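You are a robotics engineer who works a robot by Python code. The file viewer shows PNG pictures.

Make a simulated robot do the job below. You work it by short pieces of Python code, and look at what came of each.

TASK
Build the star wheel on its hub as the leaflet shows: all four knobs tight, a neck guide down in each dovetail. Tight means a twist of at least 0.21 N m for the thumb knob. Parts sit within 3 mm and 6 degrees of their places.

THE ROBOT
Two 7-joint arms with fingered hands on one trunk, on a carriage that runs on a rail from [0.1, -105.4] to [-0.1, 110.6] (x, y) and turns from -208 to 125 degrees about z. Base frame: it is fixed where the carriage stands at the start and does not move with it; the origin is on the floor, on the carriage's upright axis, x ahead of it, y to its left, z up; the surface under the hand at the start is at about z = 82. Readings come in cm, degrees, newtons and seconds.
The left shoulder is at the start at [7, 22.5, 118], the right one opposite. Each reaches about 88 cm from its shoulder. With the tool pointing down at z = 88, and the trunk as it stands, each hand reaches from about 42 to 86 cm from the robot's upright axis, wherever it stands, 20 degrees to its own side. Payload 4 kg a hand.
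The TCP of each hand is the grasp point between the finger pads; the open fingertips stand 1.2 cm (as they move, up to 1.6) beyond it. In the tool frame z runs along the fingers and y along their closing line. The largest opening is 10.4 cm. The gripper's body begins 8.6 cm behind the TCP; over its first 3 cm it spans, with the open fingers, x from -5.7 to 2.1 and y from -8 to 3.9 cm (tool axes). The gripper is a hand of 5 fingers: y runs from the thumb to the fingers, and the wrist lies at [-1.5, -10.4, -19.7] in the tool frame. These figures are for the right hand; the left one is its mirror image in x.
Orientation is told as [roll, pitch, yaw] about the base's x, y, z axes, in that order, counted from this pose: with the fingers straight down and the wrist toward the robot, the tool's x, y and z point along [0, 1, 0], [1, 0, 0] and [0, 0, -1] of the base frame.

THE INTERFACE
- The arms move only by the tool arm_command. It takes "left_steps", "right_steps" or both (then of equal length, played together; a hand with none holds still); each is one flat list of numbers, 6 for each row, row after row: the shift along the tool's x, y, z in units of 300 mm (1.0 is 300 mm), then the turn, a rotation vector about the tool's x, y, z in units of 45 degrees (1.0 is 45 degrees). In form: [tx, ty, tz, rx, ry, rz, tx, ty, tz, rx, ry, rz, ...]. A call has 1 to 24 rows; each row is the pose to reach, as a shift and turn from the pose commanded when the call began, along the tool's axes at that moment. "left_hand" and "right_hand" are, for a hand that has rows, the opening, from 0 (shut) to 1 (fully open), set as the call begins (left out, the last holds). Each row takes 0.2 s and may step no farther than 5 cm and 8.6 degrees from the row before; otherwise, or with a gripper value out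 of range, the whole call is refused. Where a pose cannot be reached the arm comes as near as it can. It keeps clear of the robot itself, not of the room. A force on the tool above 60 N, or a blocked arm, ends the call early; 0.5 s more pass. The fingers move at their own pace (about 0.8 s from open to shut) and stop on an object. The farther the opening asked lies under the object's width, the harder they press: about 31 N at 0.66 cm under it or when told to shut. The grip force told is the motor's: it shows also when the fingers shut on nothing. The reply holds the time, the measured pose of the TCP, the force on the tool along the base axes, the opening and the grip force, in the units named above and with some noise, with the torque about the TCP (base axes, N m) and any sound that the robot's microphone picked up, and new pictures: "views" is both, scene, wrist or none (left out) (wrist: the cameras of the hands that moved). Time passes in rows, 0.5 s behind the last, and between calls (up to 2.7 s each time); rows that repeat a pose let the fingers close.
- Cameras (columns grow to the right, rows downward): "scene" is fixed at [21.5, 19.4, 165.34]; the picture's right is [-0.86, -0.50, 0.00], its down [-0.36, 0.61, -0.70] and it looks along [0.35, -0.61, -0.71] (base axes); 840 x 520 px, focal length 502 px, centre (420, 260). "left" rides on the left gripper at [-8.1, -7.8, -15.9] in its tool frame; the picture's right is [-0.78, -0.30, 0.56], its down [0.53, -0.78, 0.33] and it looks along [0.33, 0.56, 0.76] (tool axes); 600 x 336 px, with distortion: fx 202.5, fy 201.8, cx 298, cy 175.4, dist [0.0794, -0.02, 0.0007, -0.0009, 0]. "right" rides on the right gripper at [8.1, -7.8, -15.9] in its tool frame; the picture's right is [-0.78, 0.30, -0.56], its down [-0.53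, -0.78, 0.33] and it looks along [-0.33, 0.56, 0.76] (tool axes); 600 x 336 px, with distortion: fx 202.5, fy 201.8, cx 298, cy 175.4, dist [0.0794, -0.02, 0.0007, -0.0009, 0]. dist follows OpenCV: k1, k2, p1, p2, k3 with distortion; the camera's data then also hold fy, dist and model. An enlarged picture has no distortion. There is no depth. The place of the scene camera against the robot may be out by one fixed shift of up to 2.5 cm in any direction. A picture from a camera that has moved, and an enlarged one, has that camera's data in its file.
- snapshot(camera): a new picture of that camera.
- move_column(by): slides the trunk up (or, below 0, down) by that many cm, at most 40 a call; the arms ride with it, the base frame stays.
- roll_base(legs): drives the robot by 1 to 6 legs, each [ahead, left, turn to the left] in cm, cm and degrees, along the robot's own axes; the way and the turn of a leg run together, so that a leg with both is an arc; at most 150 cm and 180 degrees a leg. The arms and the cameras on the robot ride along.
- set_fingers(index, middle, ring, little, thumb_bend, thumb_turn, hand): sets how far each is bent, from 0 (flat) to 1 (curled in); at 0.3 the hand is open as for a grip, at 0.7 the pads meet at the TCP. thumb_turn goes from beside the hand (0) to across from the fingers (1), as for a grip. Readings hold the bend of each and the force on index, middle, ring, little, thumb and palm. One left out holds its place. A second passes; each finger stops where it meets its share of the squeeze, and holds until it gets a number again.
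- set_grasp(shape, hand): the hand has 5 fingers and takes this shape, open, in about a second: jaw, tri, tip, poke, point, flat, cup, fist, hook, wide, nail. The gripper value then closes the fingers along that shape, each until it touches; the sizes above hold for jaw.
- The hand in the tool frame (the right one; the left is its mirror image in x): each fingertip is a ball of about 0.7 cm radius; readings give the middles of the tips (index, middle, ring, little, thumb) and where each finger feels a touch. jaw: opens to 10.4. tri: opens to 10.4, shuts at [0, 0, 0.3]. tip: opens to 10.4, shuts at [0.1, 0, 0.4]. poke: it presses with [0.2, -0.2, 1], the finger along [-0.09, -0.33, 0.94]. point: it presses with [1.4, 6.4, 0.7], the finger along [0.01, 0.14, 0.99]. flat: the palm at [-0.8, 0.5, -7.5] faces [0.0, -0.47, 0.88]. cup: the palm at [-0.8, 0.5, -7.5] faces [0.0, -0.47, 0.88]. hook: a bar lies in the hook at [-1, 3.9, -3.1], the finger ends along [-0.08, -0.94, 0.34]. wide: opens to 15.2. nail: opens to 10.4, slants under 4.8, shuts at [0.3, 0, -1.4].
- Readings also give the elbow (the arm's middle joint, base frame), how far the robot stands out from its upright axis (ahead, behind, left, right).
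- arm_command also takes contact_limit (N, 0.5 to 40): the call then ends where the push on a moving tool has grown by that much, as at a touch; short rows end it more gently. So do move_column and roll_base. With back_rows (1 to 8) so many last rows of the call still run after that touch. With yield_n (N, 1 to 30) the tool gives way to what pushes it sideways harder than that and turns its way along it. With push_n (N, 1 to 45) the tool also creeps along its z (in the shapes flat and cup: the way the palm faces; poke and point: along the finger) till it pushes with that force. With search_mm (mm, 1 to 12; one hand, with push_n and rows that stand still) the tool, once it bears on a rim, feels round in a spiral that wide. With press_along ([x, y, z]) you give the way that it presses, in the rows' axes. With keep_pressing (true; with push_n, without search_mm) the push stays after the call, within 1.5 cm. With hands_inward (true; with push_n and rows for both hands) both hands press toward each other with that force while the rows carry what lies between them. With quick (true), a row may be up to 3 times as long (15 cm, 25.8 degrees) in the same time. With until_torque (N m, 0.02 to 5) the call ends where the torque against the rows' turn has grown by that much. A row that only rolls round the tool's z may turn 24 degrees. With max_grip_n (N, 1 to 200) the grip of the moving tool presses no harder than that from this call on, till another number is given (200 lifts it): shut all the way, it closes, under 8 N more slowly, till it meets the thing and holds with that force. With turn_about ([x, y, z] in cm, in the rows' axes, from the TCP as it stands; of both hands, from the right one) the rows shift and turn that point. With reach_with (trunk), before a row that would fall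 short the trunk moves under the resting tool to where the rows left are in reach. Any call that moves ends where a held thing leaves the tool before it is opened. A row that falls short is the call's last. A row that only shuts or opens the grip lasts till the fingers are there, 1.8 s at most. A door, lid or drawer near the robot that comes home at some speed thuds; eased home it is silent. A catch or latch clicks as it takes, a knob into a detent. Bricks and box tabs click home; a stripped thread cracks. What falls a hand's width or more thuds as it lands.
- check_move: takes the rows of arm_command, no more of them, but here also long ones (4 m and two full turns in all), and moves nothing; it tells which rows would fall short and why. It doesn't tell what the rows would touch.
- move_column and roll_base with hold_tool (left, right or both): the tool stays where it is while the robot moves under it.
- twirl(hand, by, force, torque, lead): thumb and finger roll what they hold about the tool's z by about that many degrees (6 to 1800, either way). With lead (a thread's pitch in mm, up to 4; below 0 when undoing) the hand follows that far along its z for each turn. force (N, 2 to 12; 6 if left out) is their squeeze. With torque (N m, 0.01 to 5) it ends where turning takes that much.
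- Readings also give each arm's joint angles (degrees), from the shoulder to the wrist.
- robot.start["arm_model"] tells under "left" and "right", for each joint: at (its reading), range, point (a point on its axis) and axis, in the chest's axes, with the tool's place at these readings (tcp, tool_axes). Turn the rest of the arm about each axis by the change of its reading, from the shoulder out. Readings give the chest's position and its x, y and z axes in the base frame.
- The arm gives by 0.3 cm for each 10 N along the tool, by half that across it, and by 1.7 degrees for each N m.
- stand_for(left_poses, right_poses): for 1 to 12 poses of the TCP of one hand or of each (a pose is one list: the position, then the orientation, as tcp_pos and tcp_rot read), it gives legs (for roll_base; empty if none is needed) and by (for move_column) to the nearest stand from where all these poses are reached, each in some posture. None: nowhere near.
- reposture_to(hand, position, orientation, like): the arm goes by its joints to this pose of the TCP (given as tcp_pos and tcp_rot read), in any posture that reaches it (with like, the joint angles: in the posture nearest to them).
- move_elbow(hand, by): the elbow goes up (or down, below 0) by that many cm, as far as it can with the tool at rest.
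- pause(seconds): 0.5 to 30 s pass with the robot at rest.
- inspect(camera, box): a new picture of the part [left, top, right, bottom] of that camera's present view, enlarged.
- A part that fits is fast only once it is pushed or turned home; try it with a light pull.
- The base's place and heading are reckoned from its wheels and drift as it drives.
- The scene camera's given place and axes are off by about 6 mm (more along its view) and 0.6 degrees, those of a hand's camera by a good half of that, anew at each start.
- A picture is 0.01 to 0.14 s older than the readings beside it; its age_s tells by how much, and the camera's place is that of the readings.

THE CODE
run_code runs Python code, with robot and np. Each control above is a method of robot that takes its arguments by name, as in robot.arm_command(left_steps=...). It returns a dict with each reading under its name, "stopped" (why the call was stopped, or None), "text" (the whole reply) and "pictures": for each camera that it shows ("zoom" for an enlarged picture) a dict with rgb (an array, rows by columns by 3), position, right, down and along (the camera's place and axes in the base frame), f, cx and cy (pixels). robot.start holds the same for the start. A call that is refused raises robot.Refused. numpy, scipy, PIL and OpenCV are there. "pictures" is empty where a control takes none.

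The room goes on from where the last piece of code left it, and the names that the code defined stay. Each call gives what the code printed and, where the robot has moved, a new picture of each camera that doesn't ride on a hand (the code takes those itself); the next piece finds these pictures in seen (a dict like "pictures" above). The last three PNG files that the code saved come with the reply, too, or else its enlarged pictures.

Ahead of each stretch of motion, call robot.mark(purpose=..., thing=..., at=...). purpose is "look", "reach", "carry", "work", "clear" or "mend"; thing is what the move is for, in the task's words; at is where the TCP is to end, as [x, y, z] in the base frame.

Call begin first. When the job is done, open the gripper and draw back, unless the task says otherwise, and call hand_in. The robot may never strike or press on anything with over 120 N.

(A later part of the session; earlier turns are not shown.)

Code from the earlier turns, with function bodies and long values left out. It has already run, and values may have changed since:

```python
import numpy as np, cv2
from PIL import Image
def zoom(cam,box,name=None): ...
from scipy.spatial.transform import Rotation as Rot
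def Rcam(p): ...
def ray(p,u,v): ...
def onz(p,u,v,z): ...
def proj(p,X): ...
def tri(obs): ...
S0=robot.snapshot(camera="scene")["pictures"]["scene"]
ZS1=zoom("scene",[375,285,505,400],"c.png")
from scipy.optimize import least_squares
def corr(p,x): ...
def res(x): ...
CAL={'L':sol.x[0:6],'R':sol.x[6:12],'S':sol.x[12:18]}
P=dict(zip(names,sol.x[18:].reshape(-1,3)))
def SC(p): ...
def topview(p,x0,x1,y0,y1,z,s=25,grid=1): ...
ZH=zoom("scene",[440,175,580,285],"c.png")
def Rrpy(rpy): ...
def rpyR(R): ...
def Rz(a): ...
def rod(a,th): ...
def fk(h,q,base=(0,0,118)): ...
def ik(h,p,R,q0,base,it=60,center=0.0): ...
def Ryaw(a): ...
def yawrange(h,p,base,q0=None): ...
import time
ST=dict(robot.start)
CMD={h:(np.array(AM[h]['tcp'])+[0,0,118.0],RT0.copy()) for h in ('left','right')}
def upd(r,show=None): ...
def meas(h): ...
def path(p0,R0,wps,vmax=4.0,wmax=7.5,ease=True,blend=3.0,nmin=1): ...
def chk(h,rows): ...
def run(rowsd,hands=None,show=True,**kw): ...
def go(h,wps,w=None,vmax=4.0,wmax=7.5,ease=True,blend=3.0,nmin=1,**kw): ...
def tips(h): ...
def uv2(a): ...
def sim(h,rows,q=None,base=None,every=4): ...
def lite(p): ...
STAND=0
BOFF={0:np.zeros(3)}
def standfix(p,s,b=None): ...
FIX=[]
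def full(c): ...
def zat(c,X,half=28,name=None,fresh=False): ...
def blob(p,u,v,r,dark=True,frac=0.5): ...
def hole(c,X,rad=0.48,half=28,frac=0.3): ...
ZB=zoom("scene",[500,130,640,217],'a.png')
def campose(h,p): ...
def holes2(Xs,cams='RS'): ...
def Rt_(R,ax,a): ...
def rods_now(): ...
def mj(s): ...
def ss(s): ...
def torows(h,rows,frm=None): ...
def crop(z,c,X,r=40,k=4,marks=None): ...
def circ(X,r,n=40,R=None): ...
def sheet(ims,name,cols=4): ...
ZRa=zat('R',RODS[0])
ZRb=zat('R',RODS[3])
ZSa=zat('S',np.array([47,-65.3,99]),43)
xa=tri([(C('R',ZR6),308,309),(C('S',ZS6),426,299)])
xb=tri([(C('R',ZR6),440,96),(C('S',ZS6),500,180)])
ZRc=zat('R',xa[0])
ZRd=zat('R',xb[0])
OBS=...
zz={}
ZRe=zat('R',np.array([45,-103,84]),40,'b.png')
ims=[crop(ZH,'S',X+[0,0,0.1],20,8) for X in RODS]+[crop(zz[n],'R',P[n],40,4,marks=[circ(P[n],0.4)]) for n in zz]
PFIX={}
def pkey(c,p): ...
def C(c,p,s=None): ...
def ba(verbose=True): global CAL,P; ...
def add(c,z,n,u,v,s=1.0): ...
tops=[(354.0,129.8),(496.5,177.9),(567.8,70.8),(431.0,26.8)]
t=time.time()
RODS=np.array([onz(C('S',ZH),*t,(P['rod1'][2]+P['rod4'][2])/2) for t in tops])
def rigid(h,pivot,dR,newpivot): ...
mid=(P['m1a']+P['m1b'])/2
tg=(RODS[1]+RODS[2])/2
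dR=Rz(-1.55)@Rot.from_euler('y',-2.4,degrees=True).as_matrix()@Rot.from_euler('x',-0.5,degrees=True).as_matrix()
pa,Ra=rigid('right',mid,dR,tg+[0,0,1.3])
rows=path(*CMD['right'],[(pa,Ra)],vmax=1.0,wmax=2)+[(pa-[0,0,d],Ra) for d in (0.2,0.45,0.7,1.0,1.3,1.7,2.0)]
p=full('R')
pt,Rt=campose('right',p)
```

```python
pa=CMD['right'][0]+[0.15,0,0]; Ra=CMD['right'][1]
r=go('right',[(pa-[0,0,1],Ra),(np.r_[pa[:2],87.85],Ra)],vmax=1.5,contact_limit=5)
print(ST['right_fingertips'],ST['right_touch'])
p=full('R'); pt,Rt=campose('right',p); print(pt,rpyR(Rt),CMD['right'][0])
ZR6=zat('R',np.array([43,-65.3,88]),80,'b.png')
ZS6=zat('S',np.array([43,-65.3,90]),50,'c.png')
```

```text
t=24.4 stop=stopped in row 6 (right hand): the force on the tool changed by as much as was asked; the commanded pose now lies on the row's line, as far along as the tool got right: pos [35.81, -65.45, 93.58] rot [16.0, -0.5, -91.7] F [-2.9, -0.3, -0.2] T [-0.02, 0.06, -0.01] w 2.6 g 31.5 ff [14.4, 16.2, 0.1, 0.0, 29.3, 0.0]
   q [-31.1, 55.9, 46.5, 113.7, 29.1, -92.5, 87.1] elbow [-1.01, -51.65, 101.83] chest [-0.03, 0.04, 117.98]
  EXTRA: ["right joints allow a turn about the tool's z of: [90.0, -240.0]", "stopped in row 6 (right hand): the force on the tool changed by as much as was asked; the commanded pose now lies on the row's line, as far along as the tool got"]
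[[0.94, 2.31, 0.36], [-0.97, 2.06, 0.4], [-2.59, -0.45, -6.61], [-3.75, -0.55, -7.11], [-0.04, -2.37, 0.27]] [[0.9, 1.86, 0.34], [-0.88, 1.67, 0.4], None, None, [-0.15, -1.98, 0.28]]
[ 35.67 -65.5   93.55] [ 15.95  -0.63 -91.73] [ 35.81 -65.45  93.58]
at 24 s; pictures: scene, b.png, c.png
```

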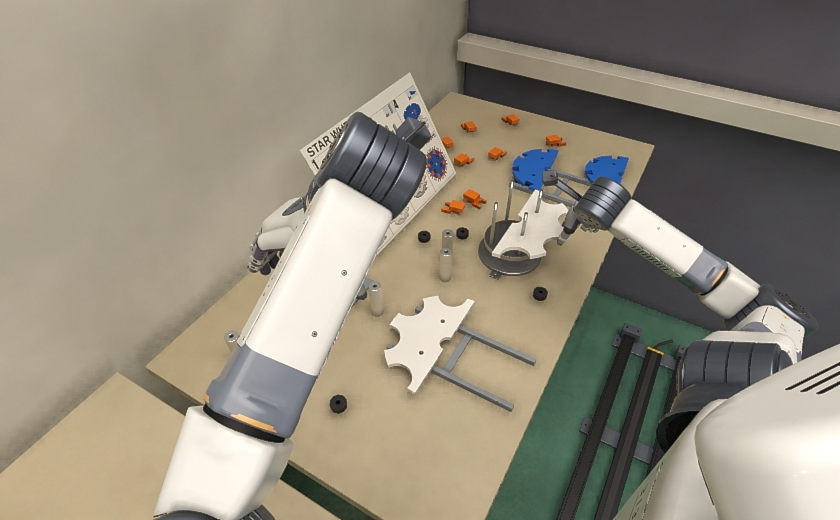

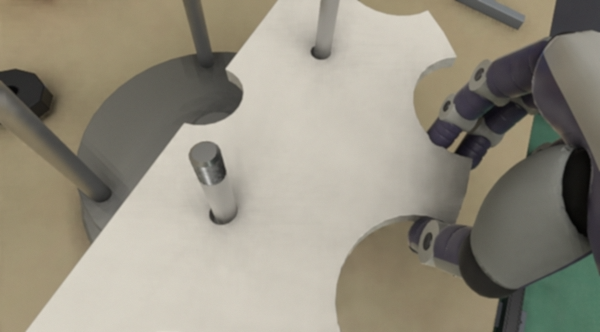

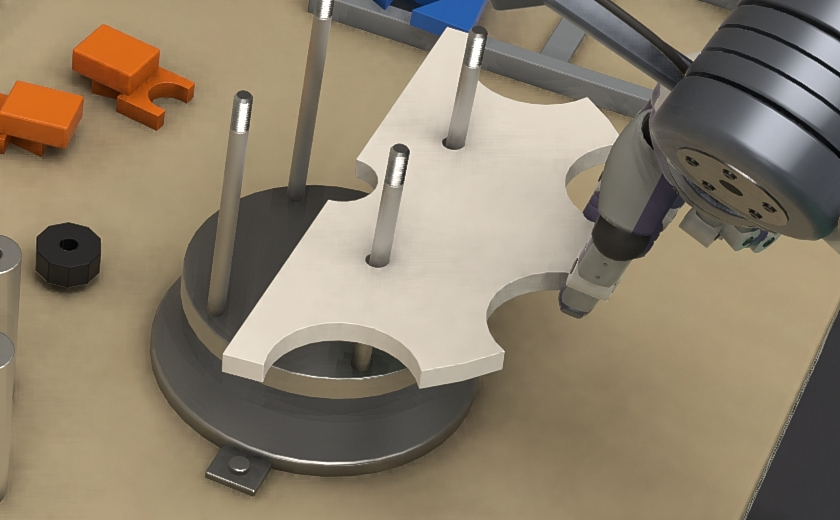

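```python
def run(rowsd,hands=None,show=True,**kw):
    n=max(len(v) for v in rowsd.values()); rowsd={h:v+[v[-1]]*(n-len(v)) for h,v in rowsd.items()}
    k=int(np.ceil(n/24)); cuts=np.linspace(0,n,k+1).round().astype(int)
    for i in range(k):
        a={h+'_steps':torows(h,v[cuts[i]:cuts[i+1]]) for h,v in rowsd.items()}
        if i==0 and hands: a.update({h+'_hand':float(w) for h,w in hands.items()})
        r=robot.arm_command(**a,**kw); upd(r,list(rowsd) if (show and (i==k-1 or r['stopped'])) else None)
        for h,v in rowsd.items():
            seg=[CMD[h]]+v[cuts[i]:cuts[i+1]]; CMD[h]=seg[-1]
            pm,Rm=meas(h)
            if kw.get('push_n') or kw.get('yield_n'): CMD[h]=(pm,Rm)
            elif r['stopped']:
                if "row's line" in r['stopped']:
                    best=None
                    for (a0,A0),(a1,A1) in zip(seg[:-1],seg[1:]):
                        for s in np.linspace(0,1,41):
                            pp=a0+(a1-a0)*s; RR=A0@Rot.from_rotvec(s*Rot.from_matrix(A0.T@A1).as_rotvec()).as_matrix()
                            d=np.linalg.norm(pp-pm)+10*Rot.from_matrix(RR.T@Rm).magnitude()
                            if best is None or d<best[0]: best=(d,pp,RR)
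                    CMD[h]=best[1:]
                else: CMD[h]=(pm,Rm)
            elif np.linalg.norm(pm-CMD[h][0])>0.6: print('  !! off',h,pm-CMD[h][0])
        if r['stopped']: break
    return r
CMD['right']=(np.r_[pa[:2],93.58],Ra)
pa=pa+[-0.08,0,0]
r=go('right',[(np.r_[pa[:2],93],Ra),(np.r_[pa[:2],87.9],Ra)],vmax=1.5,contact_limit=8)
print(ST['right_fingertips'],ST['right_touch'])
p=full('R'); pt,Rt=campose('right',p); print(pt,rpyR(Rt),CMD['right'][0])
ZR6=zat('R',np.array([43,-65.3,88]),80,'b.png')
ZS6=zat('S',np.array([43,-65.3,90]),50,'c.png')
```

```text
t=27.1 stop=None right: pos [35.66, -65.45, 87.89] rot [16.1, -0.5, -91.5] F [-5.3, -1.3, 0.3] T [0.07, 0.04, 0.06] w 2.6 g 31.1 ff [15.1, 14.5, 0.0, 0.1, 29.3, 0.0]
   q [-31.7, 52.6, 40.0, 110.9, 24.6, -85.1, 89.5] elbow [-1.97, -50.34, 100.32] chest [-0.07, 0.06, 118.02]
  EXTRA: ["right joints allow a turn about the tool's z of: [90.0, -70.0]"]
[[0.94, 2.31, 0.36], [-0.91, 2.12, 0.45], [-2.59, -0.45, -6.61], [-3.75, -0.55, -7.11], [-0.03, -2.4, 0.21]] [[0.92, 1.95, 0.43], [-0.92, 1.72, 0.35], None, None, [-0.09, -2.02, 0.27]]
[ 35.54 -65.53  87.92] [ 16.    -0.63 -91.49] [ 35.81 -65.42  87.9 ]
at 27 s; pictures: scene, b.png, c.png
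```

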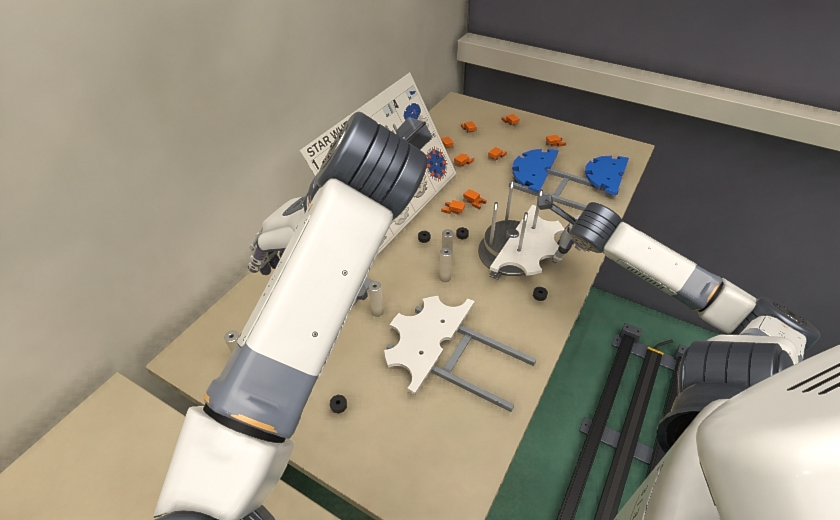

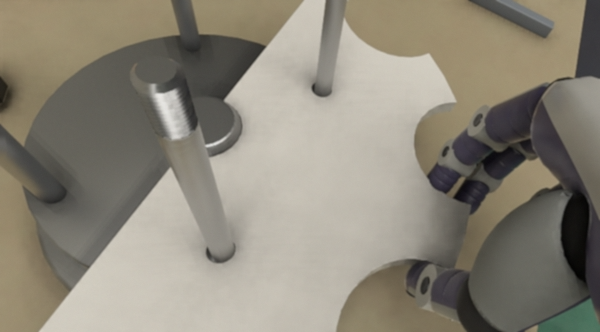

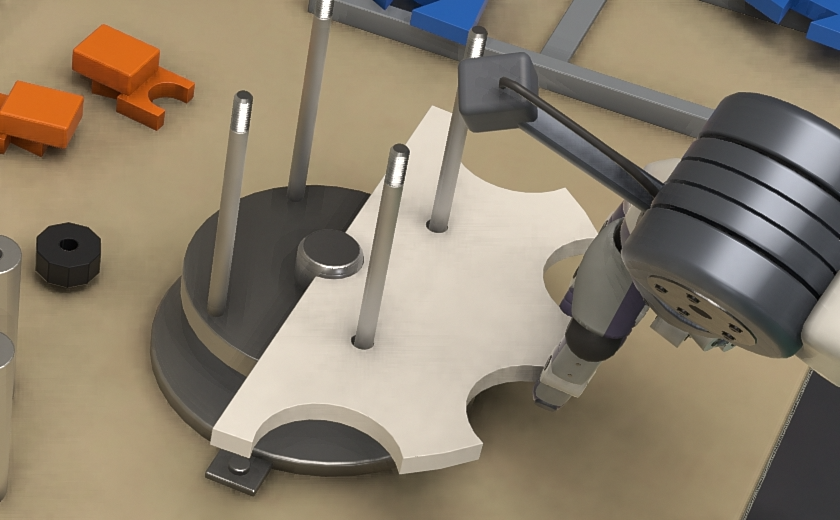

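```python
print({n:P[n] for n in ('spA','spB','spC','spD')})
robot.mark(purpose="clear",thing="near white star half",at=[33.5,-65,95])
p0,R0_=CMD['right']; sB=P['spB'].copy()
rows=[(p0,R0_)]*2+path(p0,R0_,[(p0+[-1.5,0,6],R0_)],vmax=3,ease=False)
rows2=path(*rows[-1],[(np.array([38,-56,103.5]),Ryaw(-65)),(np.r_[sB[:2],sB[2]+6],Ryaw(-12))],vmax=4.2)
print(len(rows),len(rows2),chk('right',rows+rows2+[(np.r_[sB[:2],89],Ryaw(-12))]))
r=run({'right':[(p0,R0_)]},{'right':0.56})
robot.mark(purpose="reach",thing="spacer",at=[float(sB[0]),float(sB[1]),89.5])
rows=path(p0,R0_,[(p0+[-1.5,0,6],R0_),(np.array([38,-56,103.5]),Ryaw(-65)),(np.r_[sB[:2],sB[2]+5],Ryaw(-12))],vmax=4.2,blend=2.5)
r=run({'right':rows})
p=full('R'); pt,Rt=campose('right',p); print(pt,rpyR(Rt),CMD['right'][0])
Image.fromarray(p['rgb']).resize((1200,672),Image.LANCZOS).save("a.png")
ZR6=zat('R',sB,28,'b.png')
ZS6=zat('S',np.array([43,-65.3,90]),50,'c.png')
```

```text
{'spA': array([ 80.72, -10.94,  90.47]), 'spB': array([ 64.44, -34.55,  90.54]), 'spC': array([ 56.54, -50.51,  90.59]), 'spD': array([ 59.01, -55.86,  90.66])}
5 15 every row is in reach
right fingertips at the last pose, as now bent (base frame): [[66.9, -34.1, 88.6], [66.3, -35.9, 88.6], [63.5, -36.9, 95.6], [63.2, -38.1, 96.1], [62.1, -34.0, 88.7]]
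t=29.1 stop=None right: pos [35.67, -65.39, 87.93] rot [16.2, -0.5, -91.5] F [-0.1, 0.2, 0.0] T [-0.03, -0.01, 0.0] w 5.87 g 0.1 ff [0.0, 0.0, 0.0, 0.0, 0.0, 0.0]
   q [-31.7, 52.6, 40.0, 111.1, 24.4, -85.1, 89.7] elbow [-2.08, -50.53, 100.18] chest [0.02, 0.07, 118.02]
  EXTRA: ["right joints allow a turn about the tool's z of: [90.0, -70.0]"]
t=32.8 stop=None right: pos [64.52, -34.54, 95.7] rot [-0.1, 0.2, -12.1] F [-0.2, 0.5, 0.0] T [0.02, 0.02, 0.0] w 5.87 g 0.0 ff [0.0, 0.0, 0.0, 0.1, 0.1, 0.1]
   q [-59.0, 131.8, 39.0, 92.8, 73.2, -41.5, 66.4] elbow [27.86, -47.21, 128.73] chest [0.02, -0.12, 118.07]
  EXTRA: ["right joints allow a turn about the tool's z of: [60.0, -70.0]"]
[ 64.41 -34.74  95.6 ] [ -0.     0.1  -11.98] [ 64.44 -34.55  95.54]
at 33 s; pictures: scene, a.png, b.png, c.png
```

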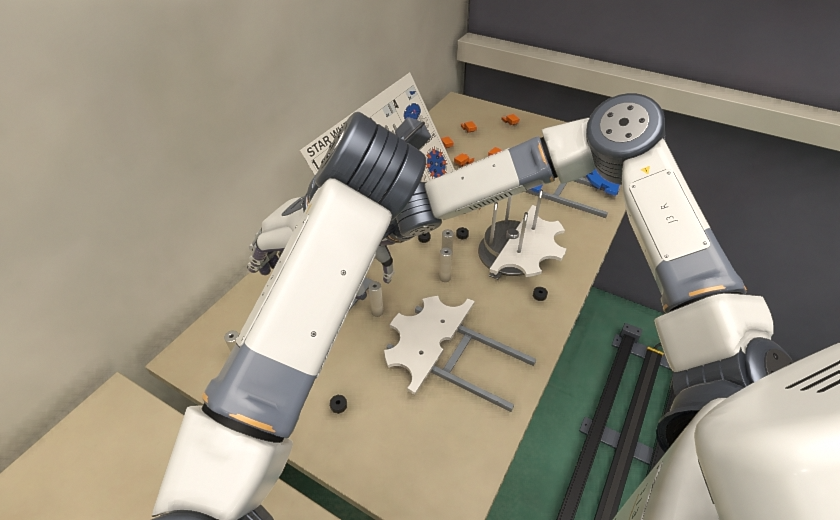

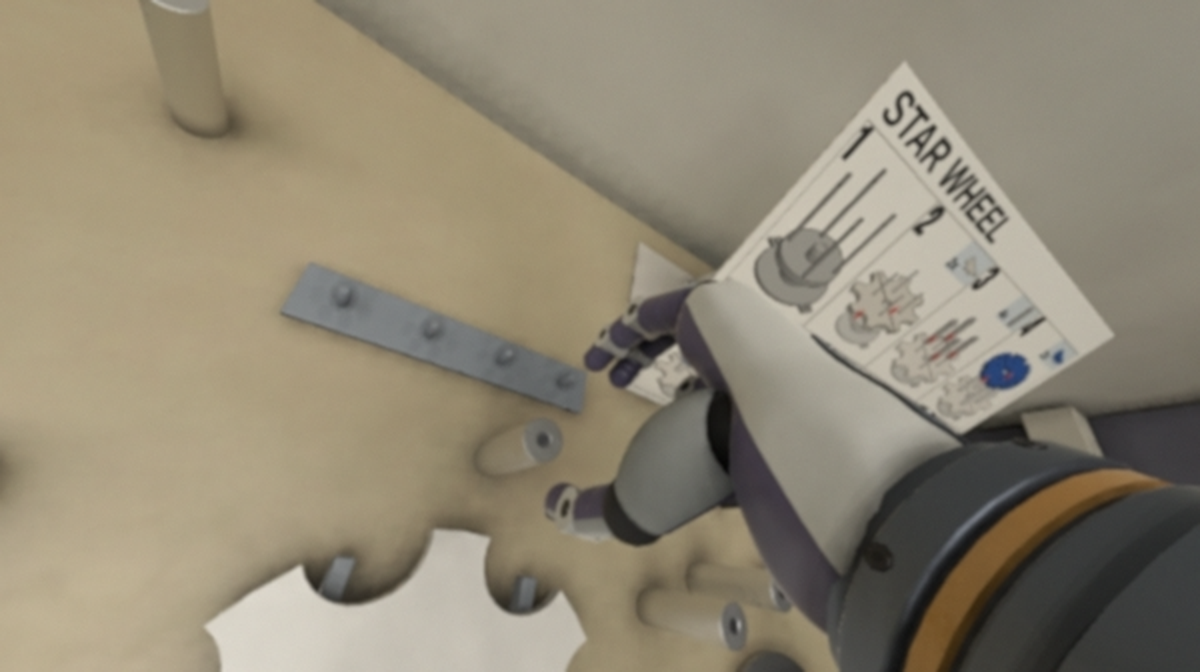

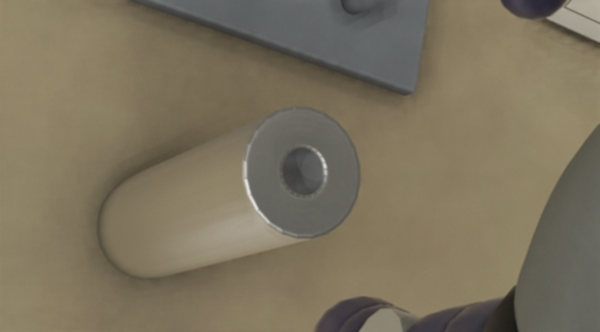

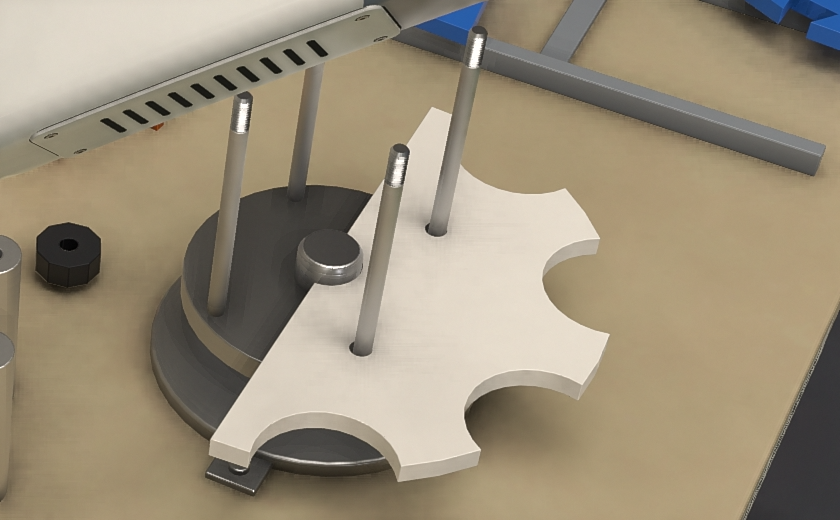

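```python
add('R',ZR6,'spB',303.7,171.7)
zc=zat('R',P['spC']); q=C('R',zc); print(proj(q,P['spC']))
ba(); print(P['spB'],tri([(C('R',ZR6),303.7,171.7),(C('S',ZS1),125,4.5)]))
ZLf=zoom('right',[360,25,565,225],'a.png')
ZLg=zoom('right',[400,115,540,215],'b.png')
q=C('R',ZLf)
sheet([crop(ZR6,'R',P['spB'],80,3,marks=[circ(P['spB'],1.2),circ(P['spB'],0.45)]),crop(zc,'R',P['spC'],80,3,marks=[circ(P['spC'],1.2),circ(P['spC'],0.45)])],'c.png',2)
```

```text
[[300.29 197.03]]
{'L': array([-0.02, -0.03, -0.18, -0.03, -0.02, -0.11]), 'R': array([-0.03, -0.08, -0.82, -0.01,  0.22, -0.01]), 'S': array([-0.32, -1.27, -0.39, -0.18, -0.26,  0.29])} {0: array([0., 0., 0.])} rms 0.4
  pose [ 34.91 -36.06 105.43] [-0.02  0.02 -0.05 -0.01 -0.01  0.  ]
  pose [ 39.69 -57.5  119.88] [ 0.02  0.03  0.01 -0.02  0.02 -0.01]
  pose [ 58.4  -25.11 111.5 ] [-0.03 -0.02 -0.    0.01 -0.01  0.  ]
[ 64.36 -34.59  90.66] (array([ 64.36, -34.58,  90.68]), [0.01, 0.01])
at 33 s; pictures: a.png, b.png, c.png
```

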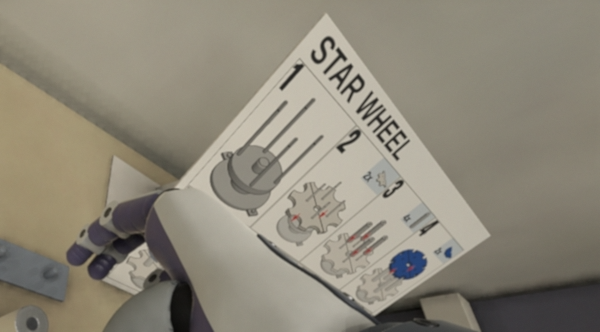

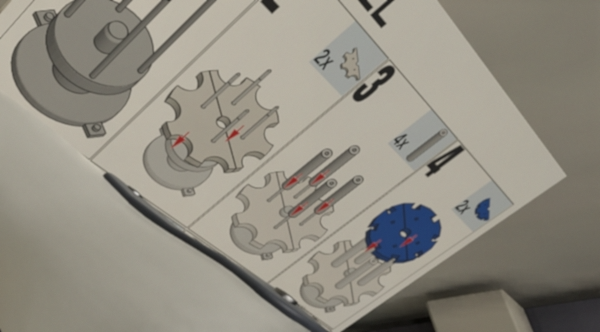

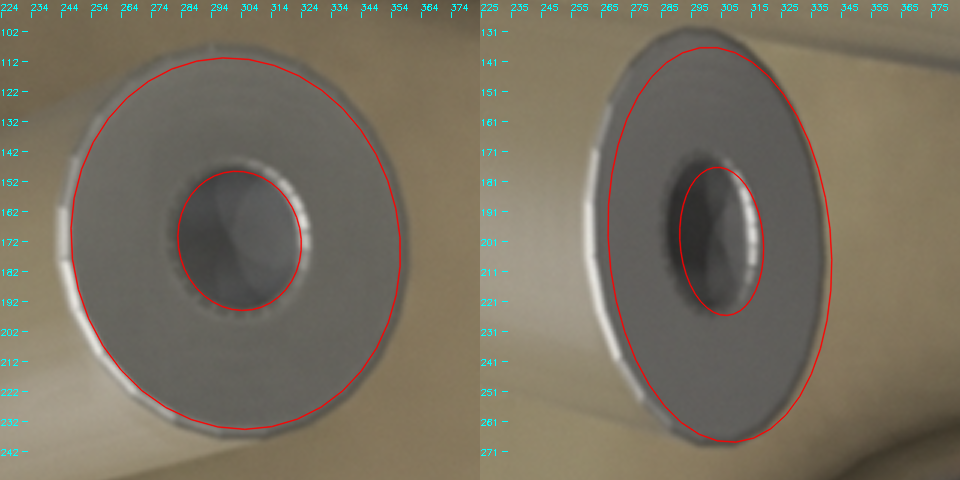

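```python
add('R',zc,'spC',297.0,197.0)
sB=P['spB'].copy(); Rs=Ryaw(-12)
gp=sB+[0,0,-1.0]-Rs@np.array([0,0.1,0])
r=go('right',[(gp,Rs)],vmax=2.2)
r=run({'right':[CMD['right']]},{'right':0.0})
print(ST['right_fingertips'],ST['right_touch'])
ZR6=zat('R',sB+[0,0,-3],45,'a.png')
robot.mark(purpose="carry",thing="spacer",at=[58,-36,112])
rows=path(*CMD['right'],[(gp+[0,0,6],Rs),(np.array([56,-34,112]),Ryaw(5))],vmax=4)
print(chk('right',rows))
r=run({'right':rows})
print(ST['right_fingertips'],ST['right_touch'])
ZR7=zat('R',CMD['right'][0]+[0,0,-3],45,'b.png')
```

```text
t=34.3 stop=None right: pos [64.19, -34.58, 89.84] rot [0.1, -0.1, -11.9] F [-0.3, 0.0, -0.4] T [0.01, -0.01, 0.0] w 5.87 g 0.1 ff [0.0, 0.0, 0.0, 0.0, 0.0, 0.0]
   q [-64.2, 134.6, 34.5, 91.7, 65.1, -34.9, 76.5] elbow [29.56, -45.85, 127.23] chest [0.1, 0.07, 118.08]
  EXTRA: ["right joints allow a turn about the tool's z of: [40.0, -20.0]"]
t=36.7 stop=None right: pos [64.21, -34.67, 89.67] rot [0.1, 0.0, -12.0] F [-1.2, 0.8, 0.6] T [-0.01, 0.0, 0.01] w 0.92 g 23.2 ff [20.5, 0.1, 0.0, 0.0, 30.2, 0.0]
   q [-64.3, 134.6, 34.5, 91.7, 65.0, -34.9, 76.6] elbow [29.99, -46.1, 127.29] chest [0.11, 0.07, 118.08]
  EXTRA: ["right joints allow a turn about the tool's z of: [40.0, -20.0]"]
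[[1.95, 1.65, 0.43], [-1.17, -0.24, -0.15], [-2.49, -0.72, -5.95], [-3.57, -0.74, -6.65], [-0.44, -0.5, -0.23]] [[1.6, 1.44, 0.45], None, None, None, [-0.27, -0.28, -0.08]]
every row is in reach
right fingertips at the last pose, as now bent (base frame): [[57.4, -32.0, 111.6], [55.9, -35.1, 112.2], [55.5, -36.6, 118.0], [55.6, -37.6, 118.6], [55.5, -34.5, 112.2]]
t=39.1 stop=None right: pos [56.14, -34.07, 112.14] rot [0.2, 0.3, 5.0] F [0.0, -0.1, -0.2] T [-0.02, 0.0, 0.0] w 0.38 g 30.7 ff [24.4, 0.1, 0.0, 0.0, 27.1, 0.0]
   q [-29.9, 120.1, 36.9, 104.5, 97.2, -54.1, 32.3] elbow [17.35, -51.27, 132.98] chest [0.11, 0.06, 118.08]
  EXTRA: ["right joints allow a turn about the tool's z of: [120.0, -130.0]"]
[[1.13, 1.77, 0.66], [-1.06, -0.89, -0.43], [-2.48, -0.49, -6.59], [-3.72, -0.47, -7.08], [0.08, -1.17, 0.18]] [[1.04, 1.48, 0.53], None, None, None, [0.08, -0.8, 0.23]]
at 39 s; pictures: scene, a.png, b.png
```

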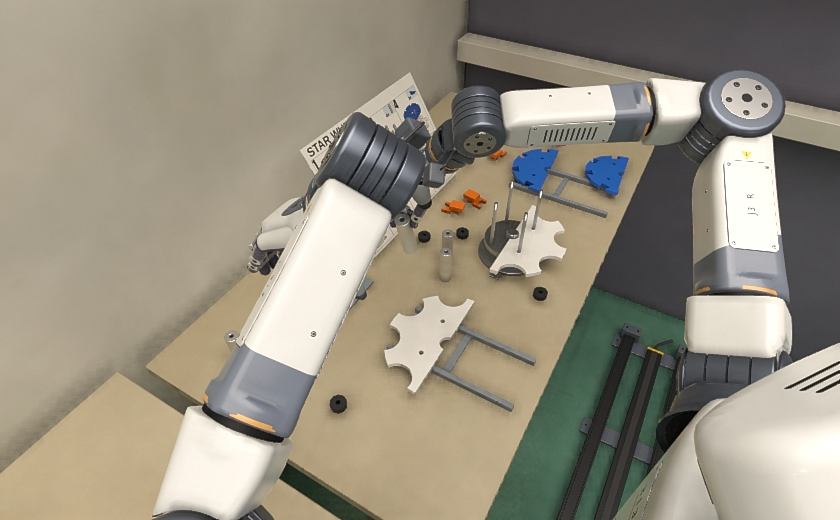

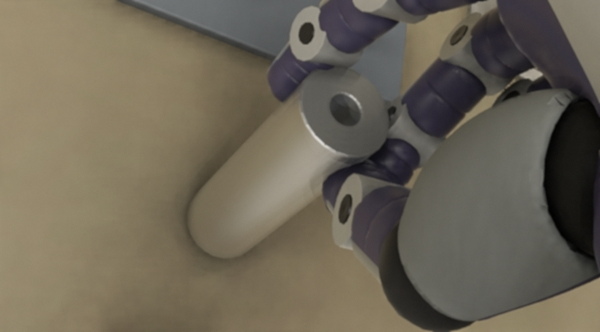

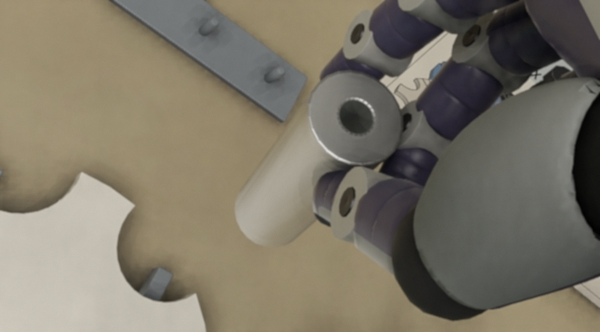

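```python
p=full('R'); pt,Rt=campose('right',p)
X=pt+Rt@np.array([0.56,0.34,-1.0])
ZRa=zat('R',X+[0,0,-3],30,'a.png'); ZSa=zat('S',X+[0,0,-3],43,'b.png')
print(pt,rpyR(Rt))
```

```text
[ 56.14 -34.32 112.15] [0.03 0.14 4.92]
at 39 s; pictures: a.png, b.png
```

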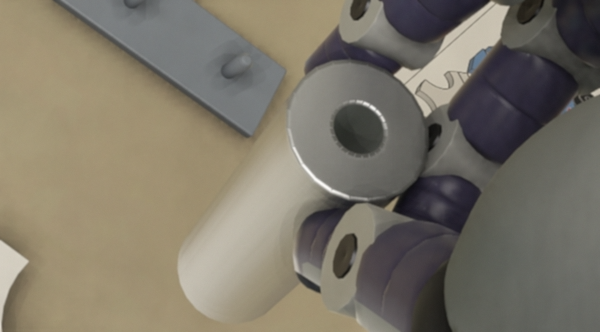

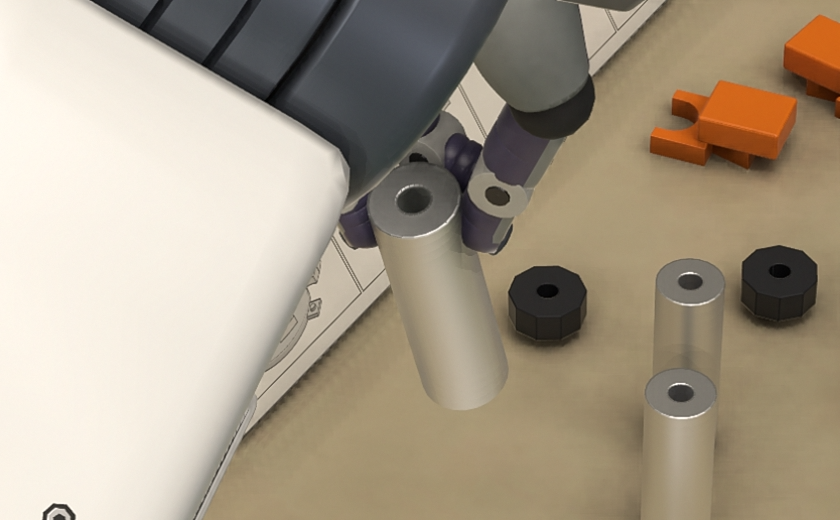

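```python
RS=1.28
q=C('S',ZH); T=P['spC']
for L in (7.8,8.0,8.2):
    print(L,proj(q,circ(T-[0,0,L],RS,200))[:,1].max())
def frame(d):
    d=d/np.linalg.norm(d); a=np.cross(d,[1,0,0.]); a/=np.linalg.norm(a); return np.array([a,np.cross(d,a),d]).T
def edgefit(views,model,x0,prior,iters=(10,6,4,3,3),verbose=False,mask=None):
    "model(x,q)-> list of (3D pts Nx3, tangents Nx3); views: calibrated pictures with rgb"
    x=np.array(x0,float); gs=[]
    for q in views:
        im=cv2.GaussianBlur(q['rgb'].astype(np.float32),(0,0),1.0); gs.append(im)
    for W in iters:
        data=[]
        for vi,(q,im) in enumerate(zip(views,gs)):
            X,Tn=model(x,q); uv=proj(q,X); t=proj(q,X+0.01*Tn)-uv; t/=np.linalg.norm(t,axis=1)[:,None]+1e-12; nrm=np.stack([-t[:,1],t[:,0]],1)
            s=np.arange(-W-1,W+1.01,0.5); acc=0
            for o in (-1.5,0,1.5):
                pp=(uv[:,None]+o*t[:,None]+s[None,:,None]*nrm[:,None]).astype(np.float32)
                acc=acc+cv2.remap(im,pp[...,0],pp[...,1],cv2.INTER_LINEAR)/3
            gr=np.linalg.norm(acc[:,2:]-acc[:,:-2],axis=2); sm=s[1:-1]
            k=(gr*np.exp(-0.5*(sm/(W*1.0))**2)).argmax(1); k=np.clip(k,1,len(sm)-2); i=np.arange(len(k))
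            a,b,c=gr[i,k-1],gr[i,k],gr[i,k+1]; off=sm[k]+0.5*np.clip(0.5*(a-c)/np.minimum(a-2*b+c,-1e-6),-1,1)
            H_,W_=im.shape[:2]; ok=(b>2.0)&(b>=a)&(b>=c)&(uv[:,0]>W+2)&(uv[:,0]<W_-W-2)&(uv[:,1]>W+2)&(uv[:,1]<H_-W-2)
            tg=uv+off[:,None]*nrm
            if mask is not None: ok&=mask(vi,q,tg,nrm)
            data.append((ok,tg,nrm))
        def res(y):
            r=[]
            for q,(ok,tg,nrm) in zip(views,data):
                r.append((((proj(q,model(y,q,x)[0])-tg)*nrm).sum(1))[ok])
            return np.r_[np.concatenate(r),(y-x0)/prior]
        sol=least_squares(res,x,loss='cauchy',f_scale=max(0.7,W/4)); x=sol.x
    r=sol.fun[:-len(x)]
    if verbose: print('edgefit n',len(r),'inl',(np.abs(r)<1.2).sum(),'med',np.median(np.abs(r)).round(2))
    return x
def cylaxis(x): d=np.array([x[3],x[4],-1.]); return d/np.linalg.norm(d)
LS=8.0
def cylmodel(x,q,xr=None):
    T=x[:3]; d=cylaxis(x); F=frame(d); o=np.array(q['position'])
    w=o-T; w=w-d*(w@d); D=np.linalg.norm(w); w/=D; n=np.cross(d,w); ph=np.arccos(min(1,RS/D))
    X=[];Tn=[]
    for a in np.linspace(0,2*np.pi,36,endpoint=False):
        e=np.cos(a)*w+np.sin(a)*n; tt=-np.sin(a)*w+np.cos(a)*n
        if np.cos(a)<0.1 if False else abs(a-np.pi)<1.6: X.append(T+RS*e+0.04*d); Tn.append(tt)
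        else: X.append(T+(RS-0.04)*e+0.02*d); Tn.append(tt)
    for a in np.linspace(-1,1,26)*ph*0.97:
        X.append(T+(LS-0.04)*d+RS*(np.cos(a)*w+np.sin(a)*n)); Tn.append(-np.sin(a)*w+np.cos(a)*n)
    for sg in(-1,1):
        for l in np.linspace(0.4,LS-0.3,22): X.append(T+l*d+RS*(np.cos(ph)*w+sg*np.sin(ph)*n)); Tn.append(d)
    return np.array(X),np.array(Tn)
def overlay(q,X,k=2):
    im=cv2.resize(q['rgb'],None,fx=k,fy=k,interpolation=cv2.INTER_CUBIC)
    for u,v in proj(q,X): cv2.circle(im,(int(round((u*k+(k-1)/2)*8)),int(round((v*k+(k-1)/2)*8))),10,(255,0,0),-1,cv2.LINE_AA,3)
    return im
vs=[C('R',ZRa),C('S',ZSa)]
T0=tri([(vs[0],360,129),(vs[1],413,199)]); B0=tri([(vs[0],238,262),(vs[1],463,375)]); print(T0,B0)
d=B0[0]-T0[0]; x=edgefit(vs,cylmodel,np.r_[T0[0],-d[:2]/d[2]],np.array([.3,.3,.3,.2,.2]),verbose=True)
print(x,'in tool: top',(x[:3]-pt)@Rt,'axis',cylaxis(x)@Rt)
Image.fromarray(overlay(vs[0],cylmodel(x,vs[0])[0])).save('a.png'); Image.fromarray(overlay(vs[1],cylmodel(x,vs[1])[0])[250:900,600:1200]).save('b.png')
```

```text
7.8 497.65983293526375
8.0 500.4865697837278
8.2 503.3062027501546
(array([ 56.48, -33.51, 112.56]), [0.04, 0.04]) (array([ 56.52, -35.82, 103.94]), [0.06, 0.06])
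edgefit n 92 inl 74 med 0.44
[ 56.51 -33.56 112.5   -0.02  -0.27] in tool: top [ 0.72  0.43 -0.35] axis [-0.26 -0.04  0.96]
at 39 s; pictures: a.png, b.png
```

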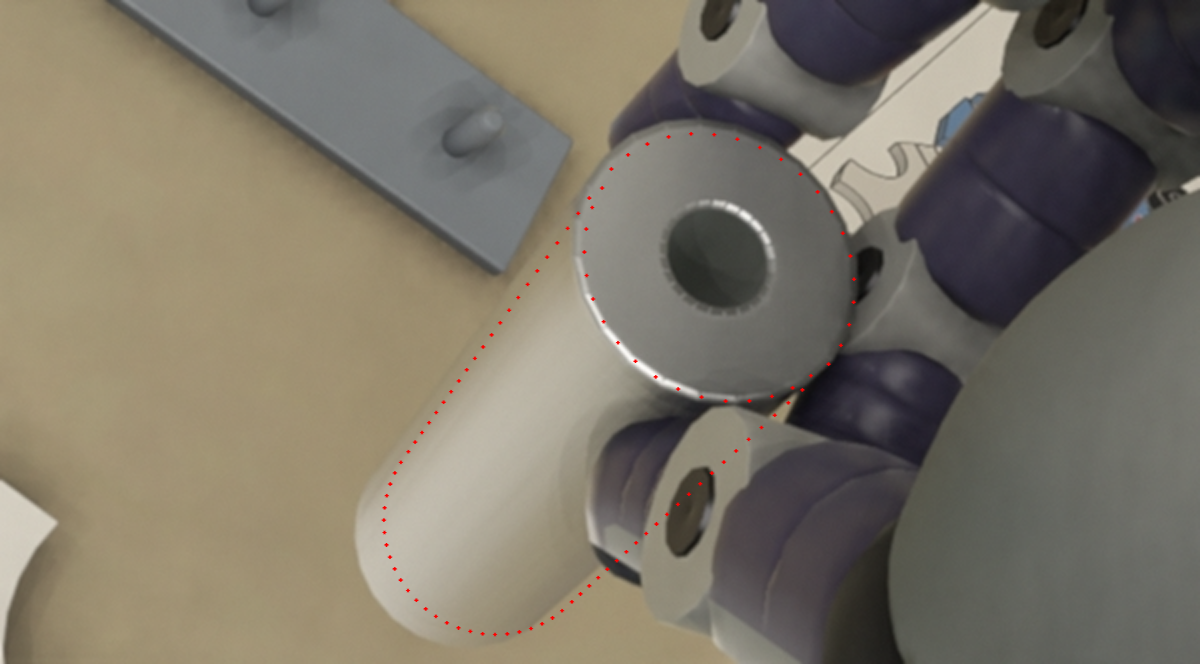

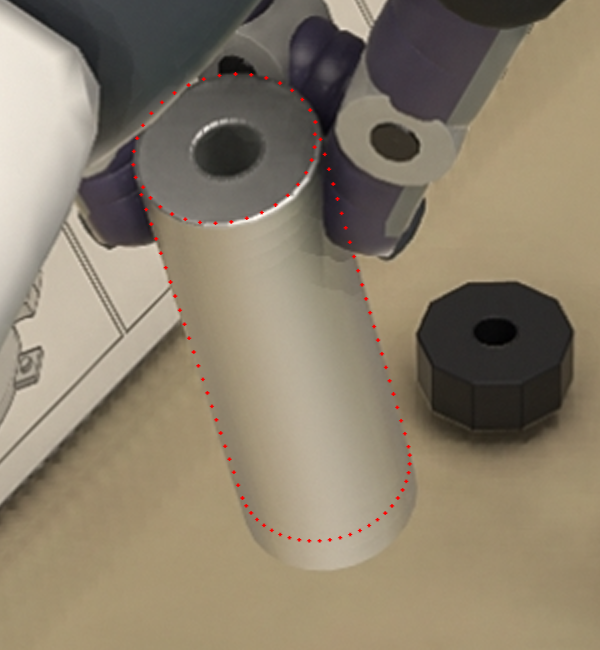

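```python
def cylmodel(x,q,xr=None):
    T=x[:3]; d=cylaxis(x); o=np.array(q['position']); L=x[5] if len(x)>5 else LS; R_=x[6] if len(x)>6 else RS
    w=o-T; w=w-d*(w@d); D=np.linalg.norm(w); w/=D; n=np.cross(d,w); ph=np.arccos(min(1,R_/D))
    X=[];Tn=[]
    for a in np.linspace(np.pi/2,1.5*np.pi,18):
        X.append(T+R_*(np.cos(a)*w+np.sin(a)*n)+0.05*d); Tn.append(-np.sin(a)*w+np.cos(a)*n)
    for a in np.linspace(0,2*np.pi,16,endpoint=False):
        X.append(T+0.47*(np.cos(a)*w+np.sin(a)*n)+0.03*d); Tn.append(-np.sin(a)*w+np.cos(a)*n)
    for a in np.linspace(-1,1,26)*ph*0.97:
        X.append(T+(L-0.05)*d+R_*(np.cos(a)*w+np.sin(a)*n)); Tn.append(-np.sin(a)*w+np.cos(a)*n)
    for sg in(-1,1):
        for l in np.linspace(0.4,L-0.3,22): X.append(T+l*d+R_*(np.cos(ph)*w+sg*np.sin(ph)*n)); Tn.append(d)
    return np.array(X),np.array(Tn)
x=edgefit(vs,cylmodel,np.r_[T0[0],-d[:2]/d[2],8.7,1.3],np.array([.3,.3,.3,.2,.2,.5,.1]),iters=(14,8,5,3,3),verbose=True)
print(x,'in tool: top',(x[:3]-pt)@Rt,'axis',cylaxis(x)@Rt)
Image.fromarray(overlay(vs[0],cylmodel(x,vs[0])[0])).save('a.png'); Image.fromarray(overlay(vs[1],cylmodel(x,vs[1])[0])[250:900,600:1200]).save('b.png')
v2=[C('S',ZH)]
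x2=edgefit(v2,cylmodel,np.r_[P['spC'],0,0,8.4,1.3],np.array([.1,.1,.01,.001,.001,.5,.1]),verbose=True); print(x2)
```

```text
edgefit n 138 inl 128 med 0.34
[ 56.44 -33.45 112.67  -0.02  -0.26   8.69   1.29] in tool: top [ 0.83  0.37 -0.52] axis [-0.25 -0.04  0.97]
edgefit n 85 inl 80 med 0.23
[ 56.52 -50.53  90.7    0.     0.     8.51   1.3 ]
at 39 s; pictures: a.png, b.png
```

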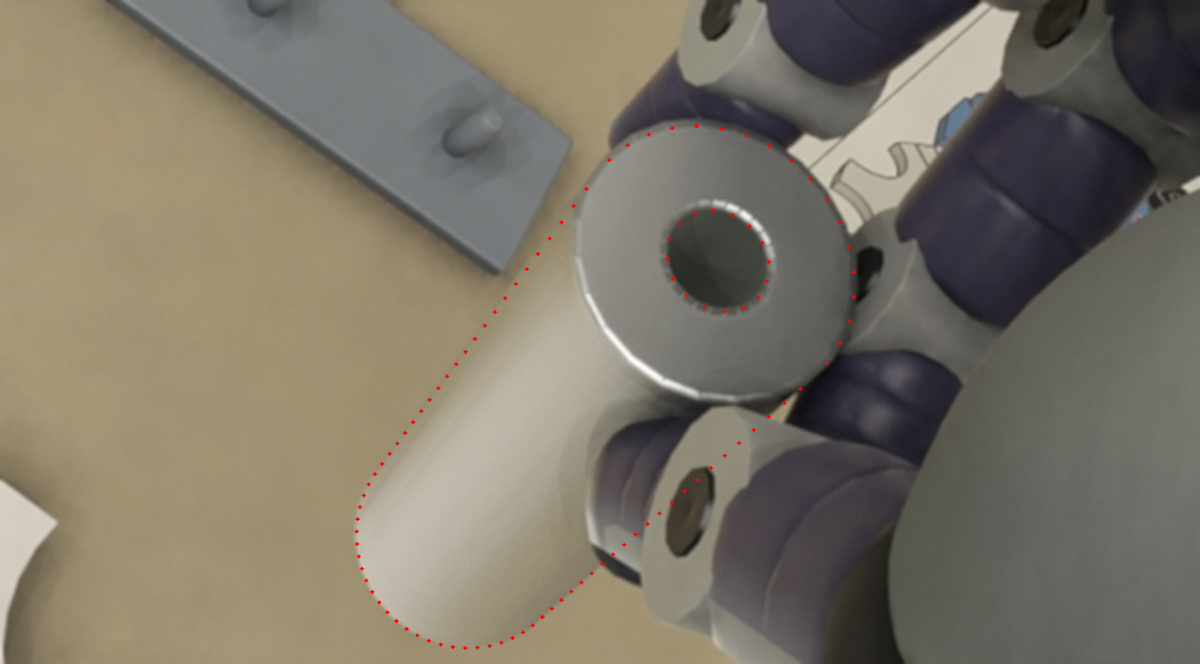

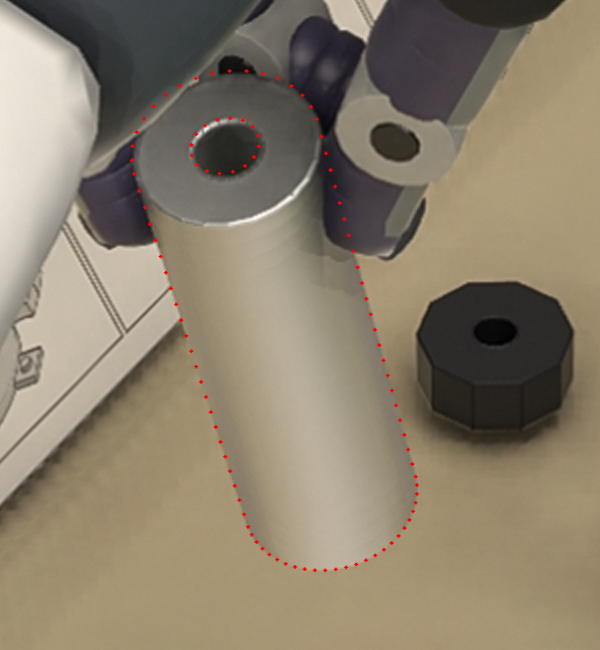

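```python
LS=8.58; RS=1.3
SPB=((x[:3]-pt)@Rt,cylaxis(x)@Rt)
robot.mark(purpose="reach",thing="far white star half",at=[58.2,-33.4,84.3])
before={h:meas(h) for h in CMD}
r=upd(robot.roll_base(legs=[[0,-54,-12]]),['left','right'])
print(ST['robot x, y, heading'],ST['chest position'],ST['chest axes'],ST['stands out'])
```

```text
t=42.7 stop=None left: pos [50.28, -76.07, 122.58] rot [0.0, 0.1, -12.5] F [0.0, -0.1, -0.1] T [0.01, -0.02, -0.01] w 10.37 g 0.1 ff [0.1, 0.0, 0.0, 0.0, 0.0, 0.0]
   q [105.1, -2.0, -64.6, 78.3, 61.8, -109.0, 70.6] elbow [42.68, -43.63, 127.97] chest [0.02, -54.43, 118.03]
t=42.7 stop=None right: pos [47.5, -99.61, 112.01] rot [0.0, 0.1, -7.6] F [-0.8, 0.4, -1.1] T [-0.02, 0.04, 0.0] w 0.38 g 31.3 ff [25.5, 0.0, 0.1, 0.0, 26.3, 0.0]
   q [-29.8, 120.2, 36.8, 104.8, 96.7, -54.0, 32.8] elbow [6.26, -107.88, 133.32] chest [0.02, -54.43, 118.03]
[-0.37, -53.88, -12.5] [0.02, -54.43, 118.03] [[0.9763, -0.2164, -0.0003], [0.2164, 0.9763, 0.0008], [0.0001, -0.0009, 1.0]] [61.3, 52.9, 185.2, 74.1]
at 43 s; pictures: scene
```

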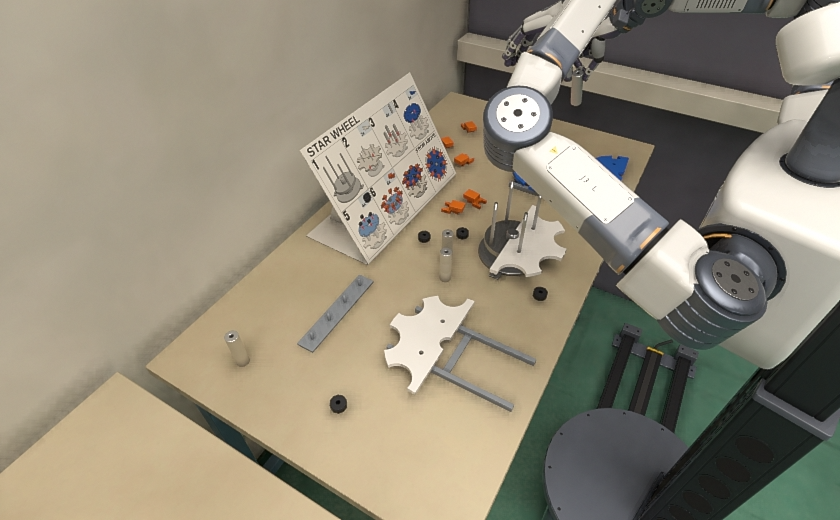

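```python
STAND=1; BOFF[1]=np.zeros(3)
pl_=full('L'); pr_=full('R')
for h,p in (('left',pl_),('right',pr_)):
    pt,Rt=campose(h,p); print(h,pt,rpyR(Rt),meas(h)[0],rpyR(meas(h)[1]))
ZLF=zoom('scene',[295,65,465,270])
# rectified leaflet
zs=[zoom('scene',b) for b in ([295,100,405,190],[325,175,425,268],[365,68,460,150],[385,135,460,225])]
cs=np.array([[301,150],[411,73],[456,176],[368,264]],np.float32)
Hm_=cv2.getPerspectiveTransform(np.array([[0,0],[1400,0],[1400,900],[0,900]],np.float32),cs)
out=np.zeros((900,1400,3),np.uint8)
for z in [ZLF]+zs:
    k=z['f']/S0['f']; A=np.array([[k,0,z['cx']-k*S0['cx']],[0,k,z['cy']-k*S0['cy']],[0,0,1]])
    w=cv2.warpPerspective(z['rgb'],A@Hm_,(1400,900),flags=cv2.INTER_CUBIC|cv2.WARP_INVERSE_MAP)
    m=cv2.warpPerspective(np.full(z['rgb'].shape[:2],255,np.uint8),A@Hm_,(1400,900),flags=cv2.WARP_INVERSE_MAP); m=cv2.erode(m,np.ones((7,7)))>250; out[m]=w[m]
Image.fromarray(out).save('a.png')
Image.fromarray(pl_['rgb']).resize((1200,672),Image.LANCZOS).save("b.png")
Image.fromarray(pr_['rgb']).resize((1200,672),Image.LANCZOS).save("c.png")
```

```text
left [ 50.3  -76.07 122.77] [  0.16  -0.04 -12.51] [ 50.28 -76.07 122.58] [  0.    0.1 -12.5]
right [ 47.43 -99.83 112.05] [-0.03 -0.07 -7.69] [ 47.5  -99.61 112.01] [ 0.   0.1 -7.6]
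at 43 s; pictures: a.png, b.png, c.png
```

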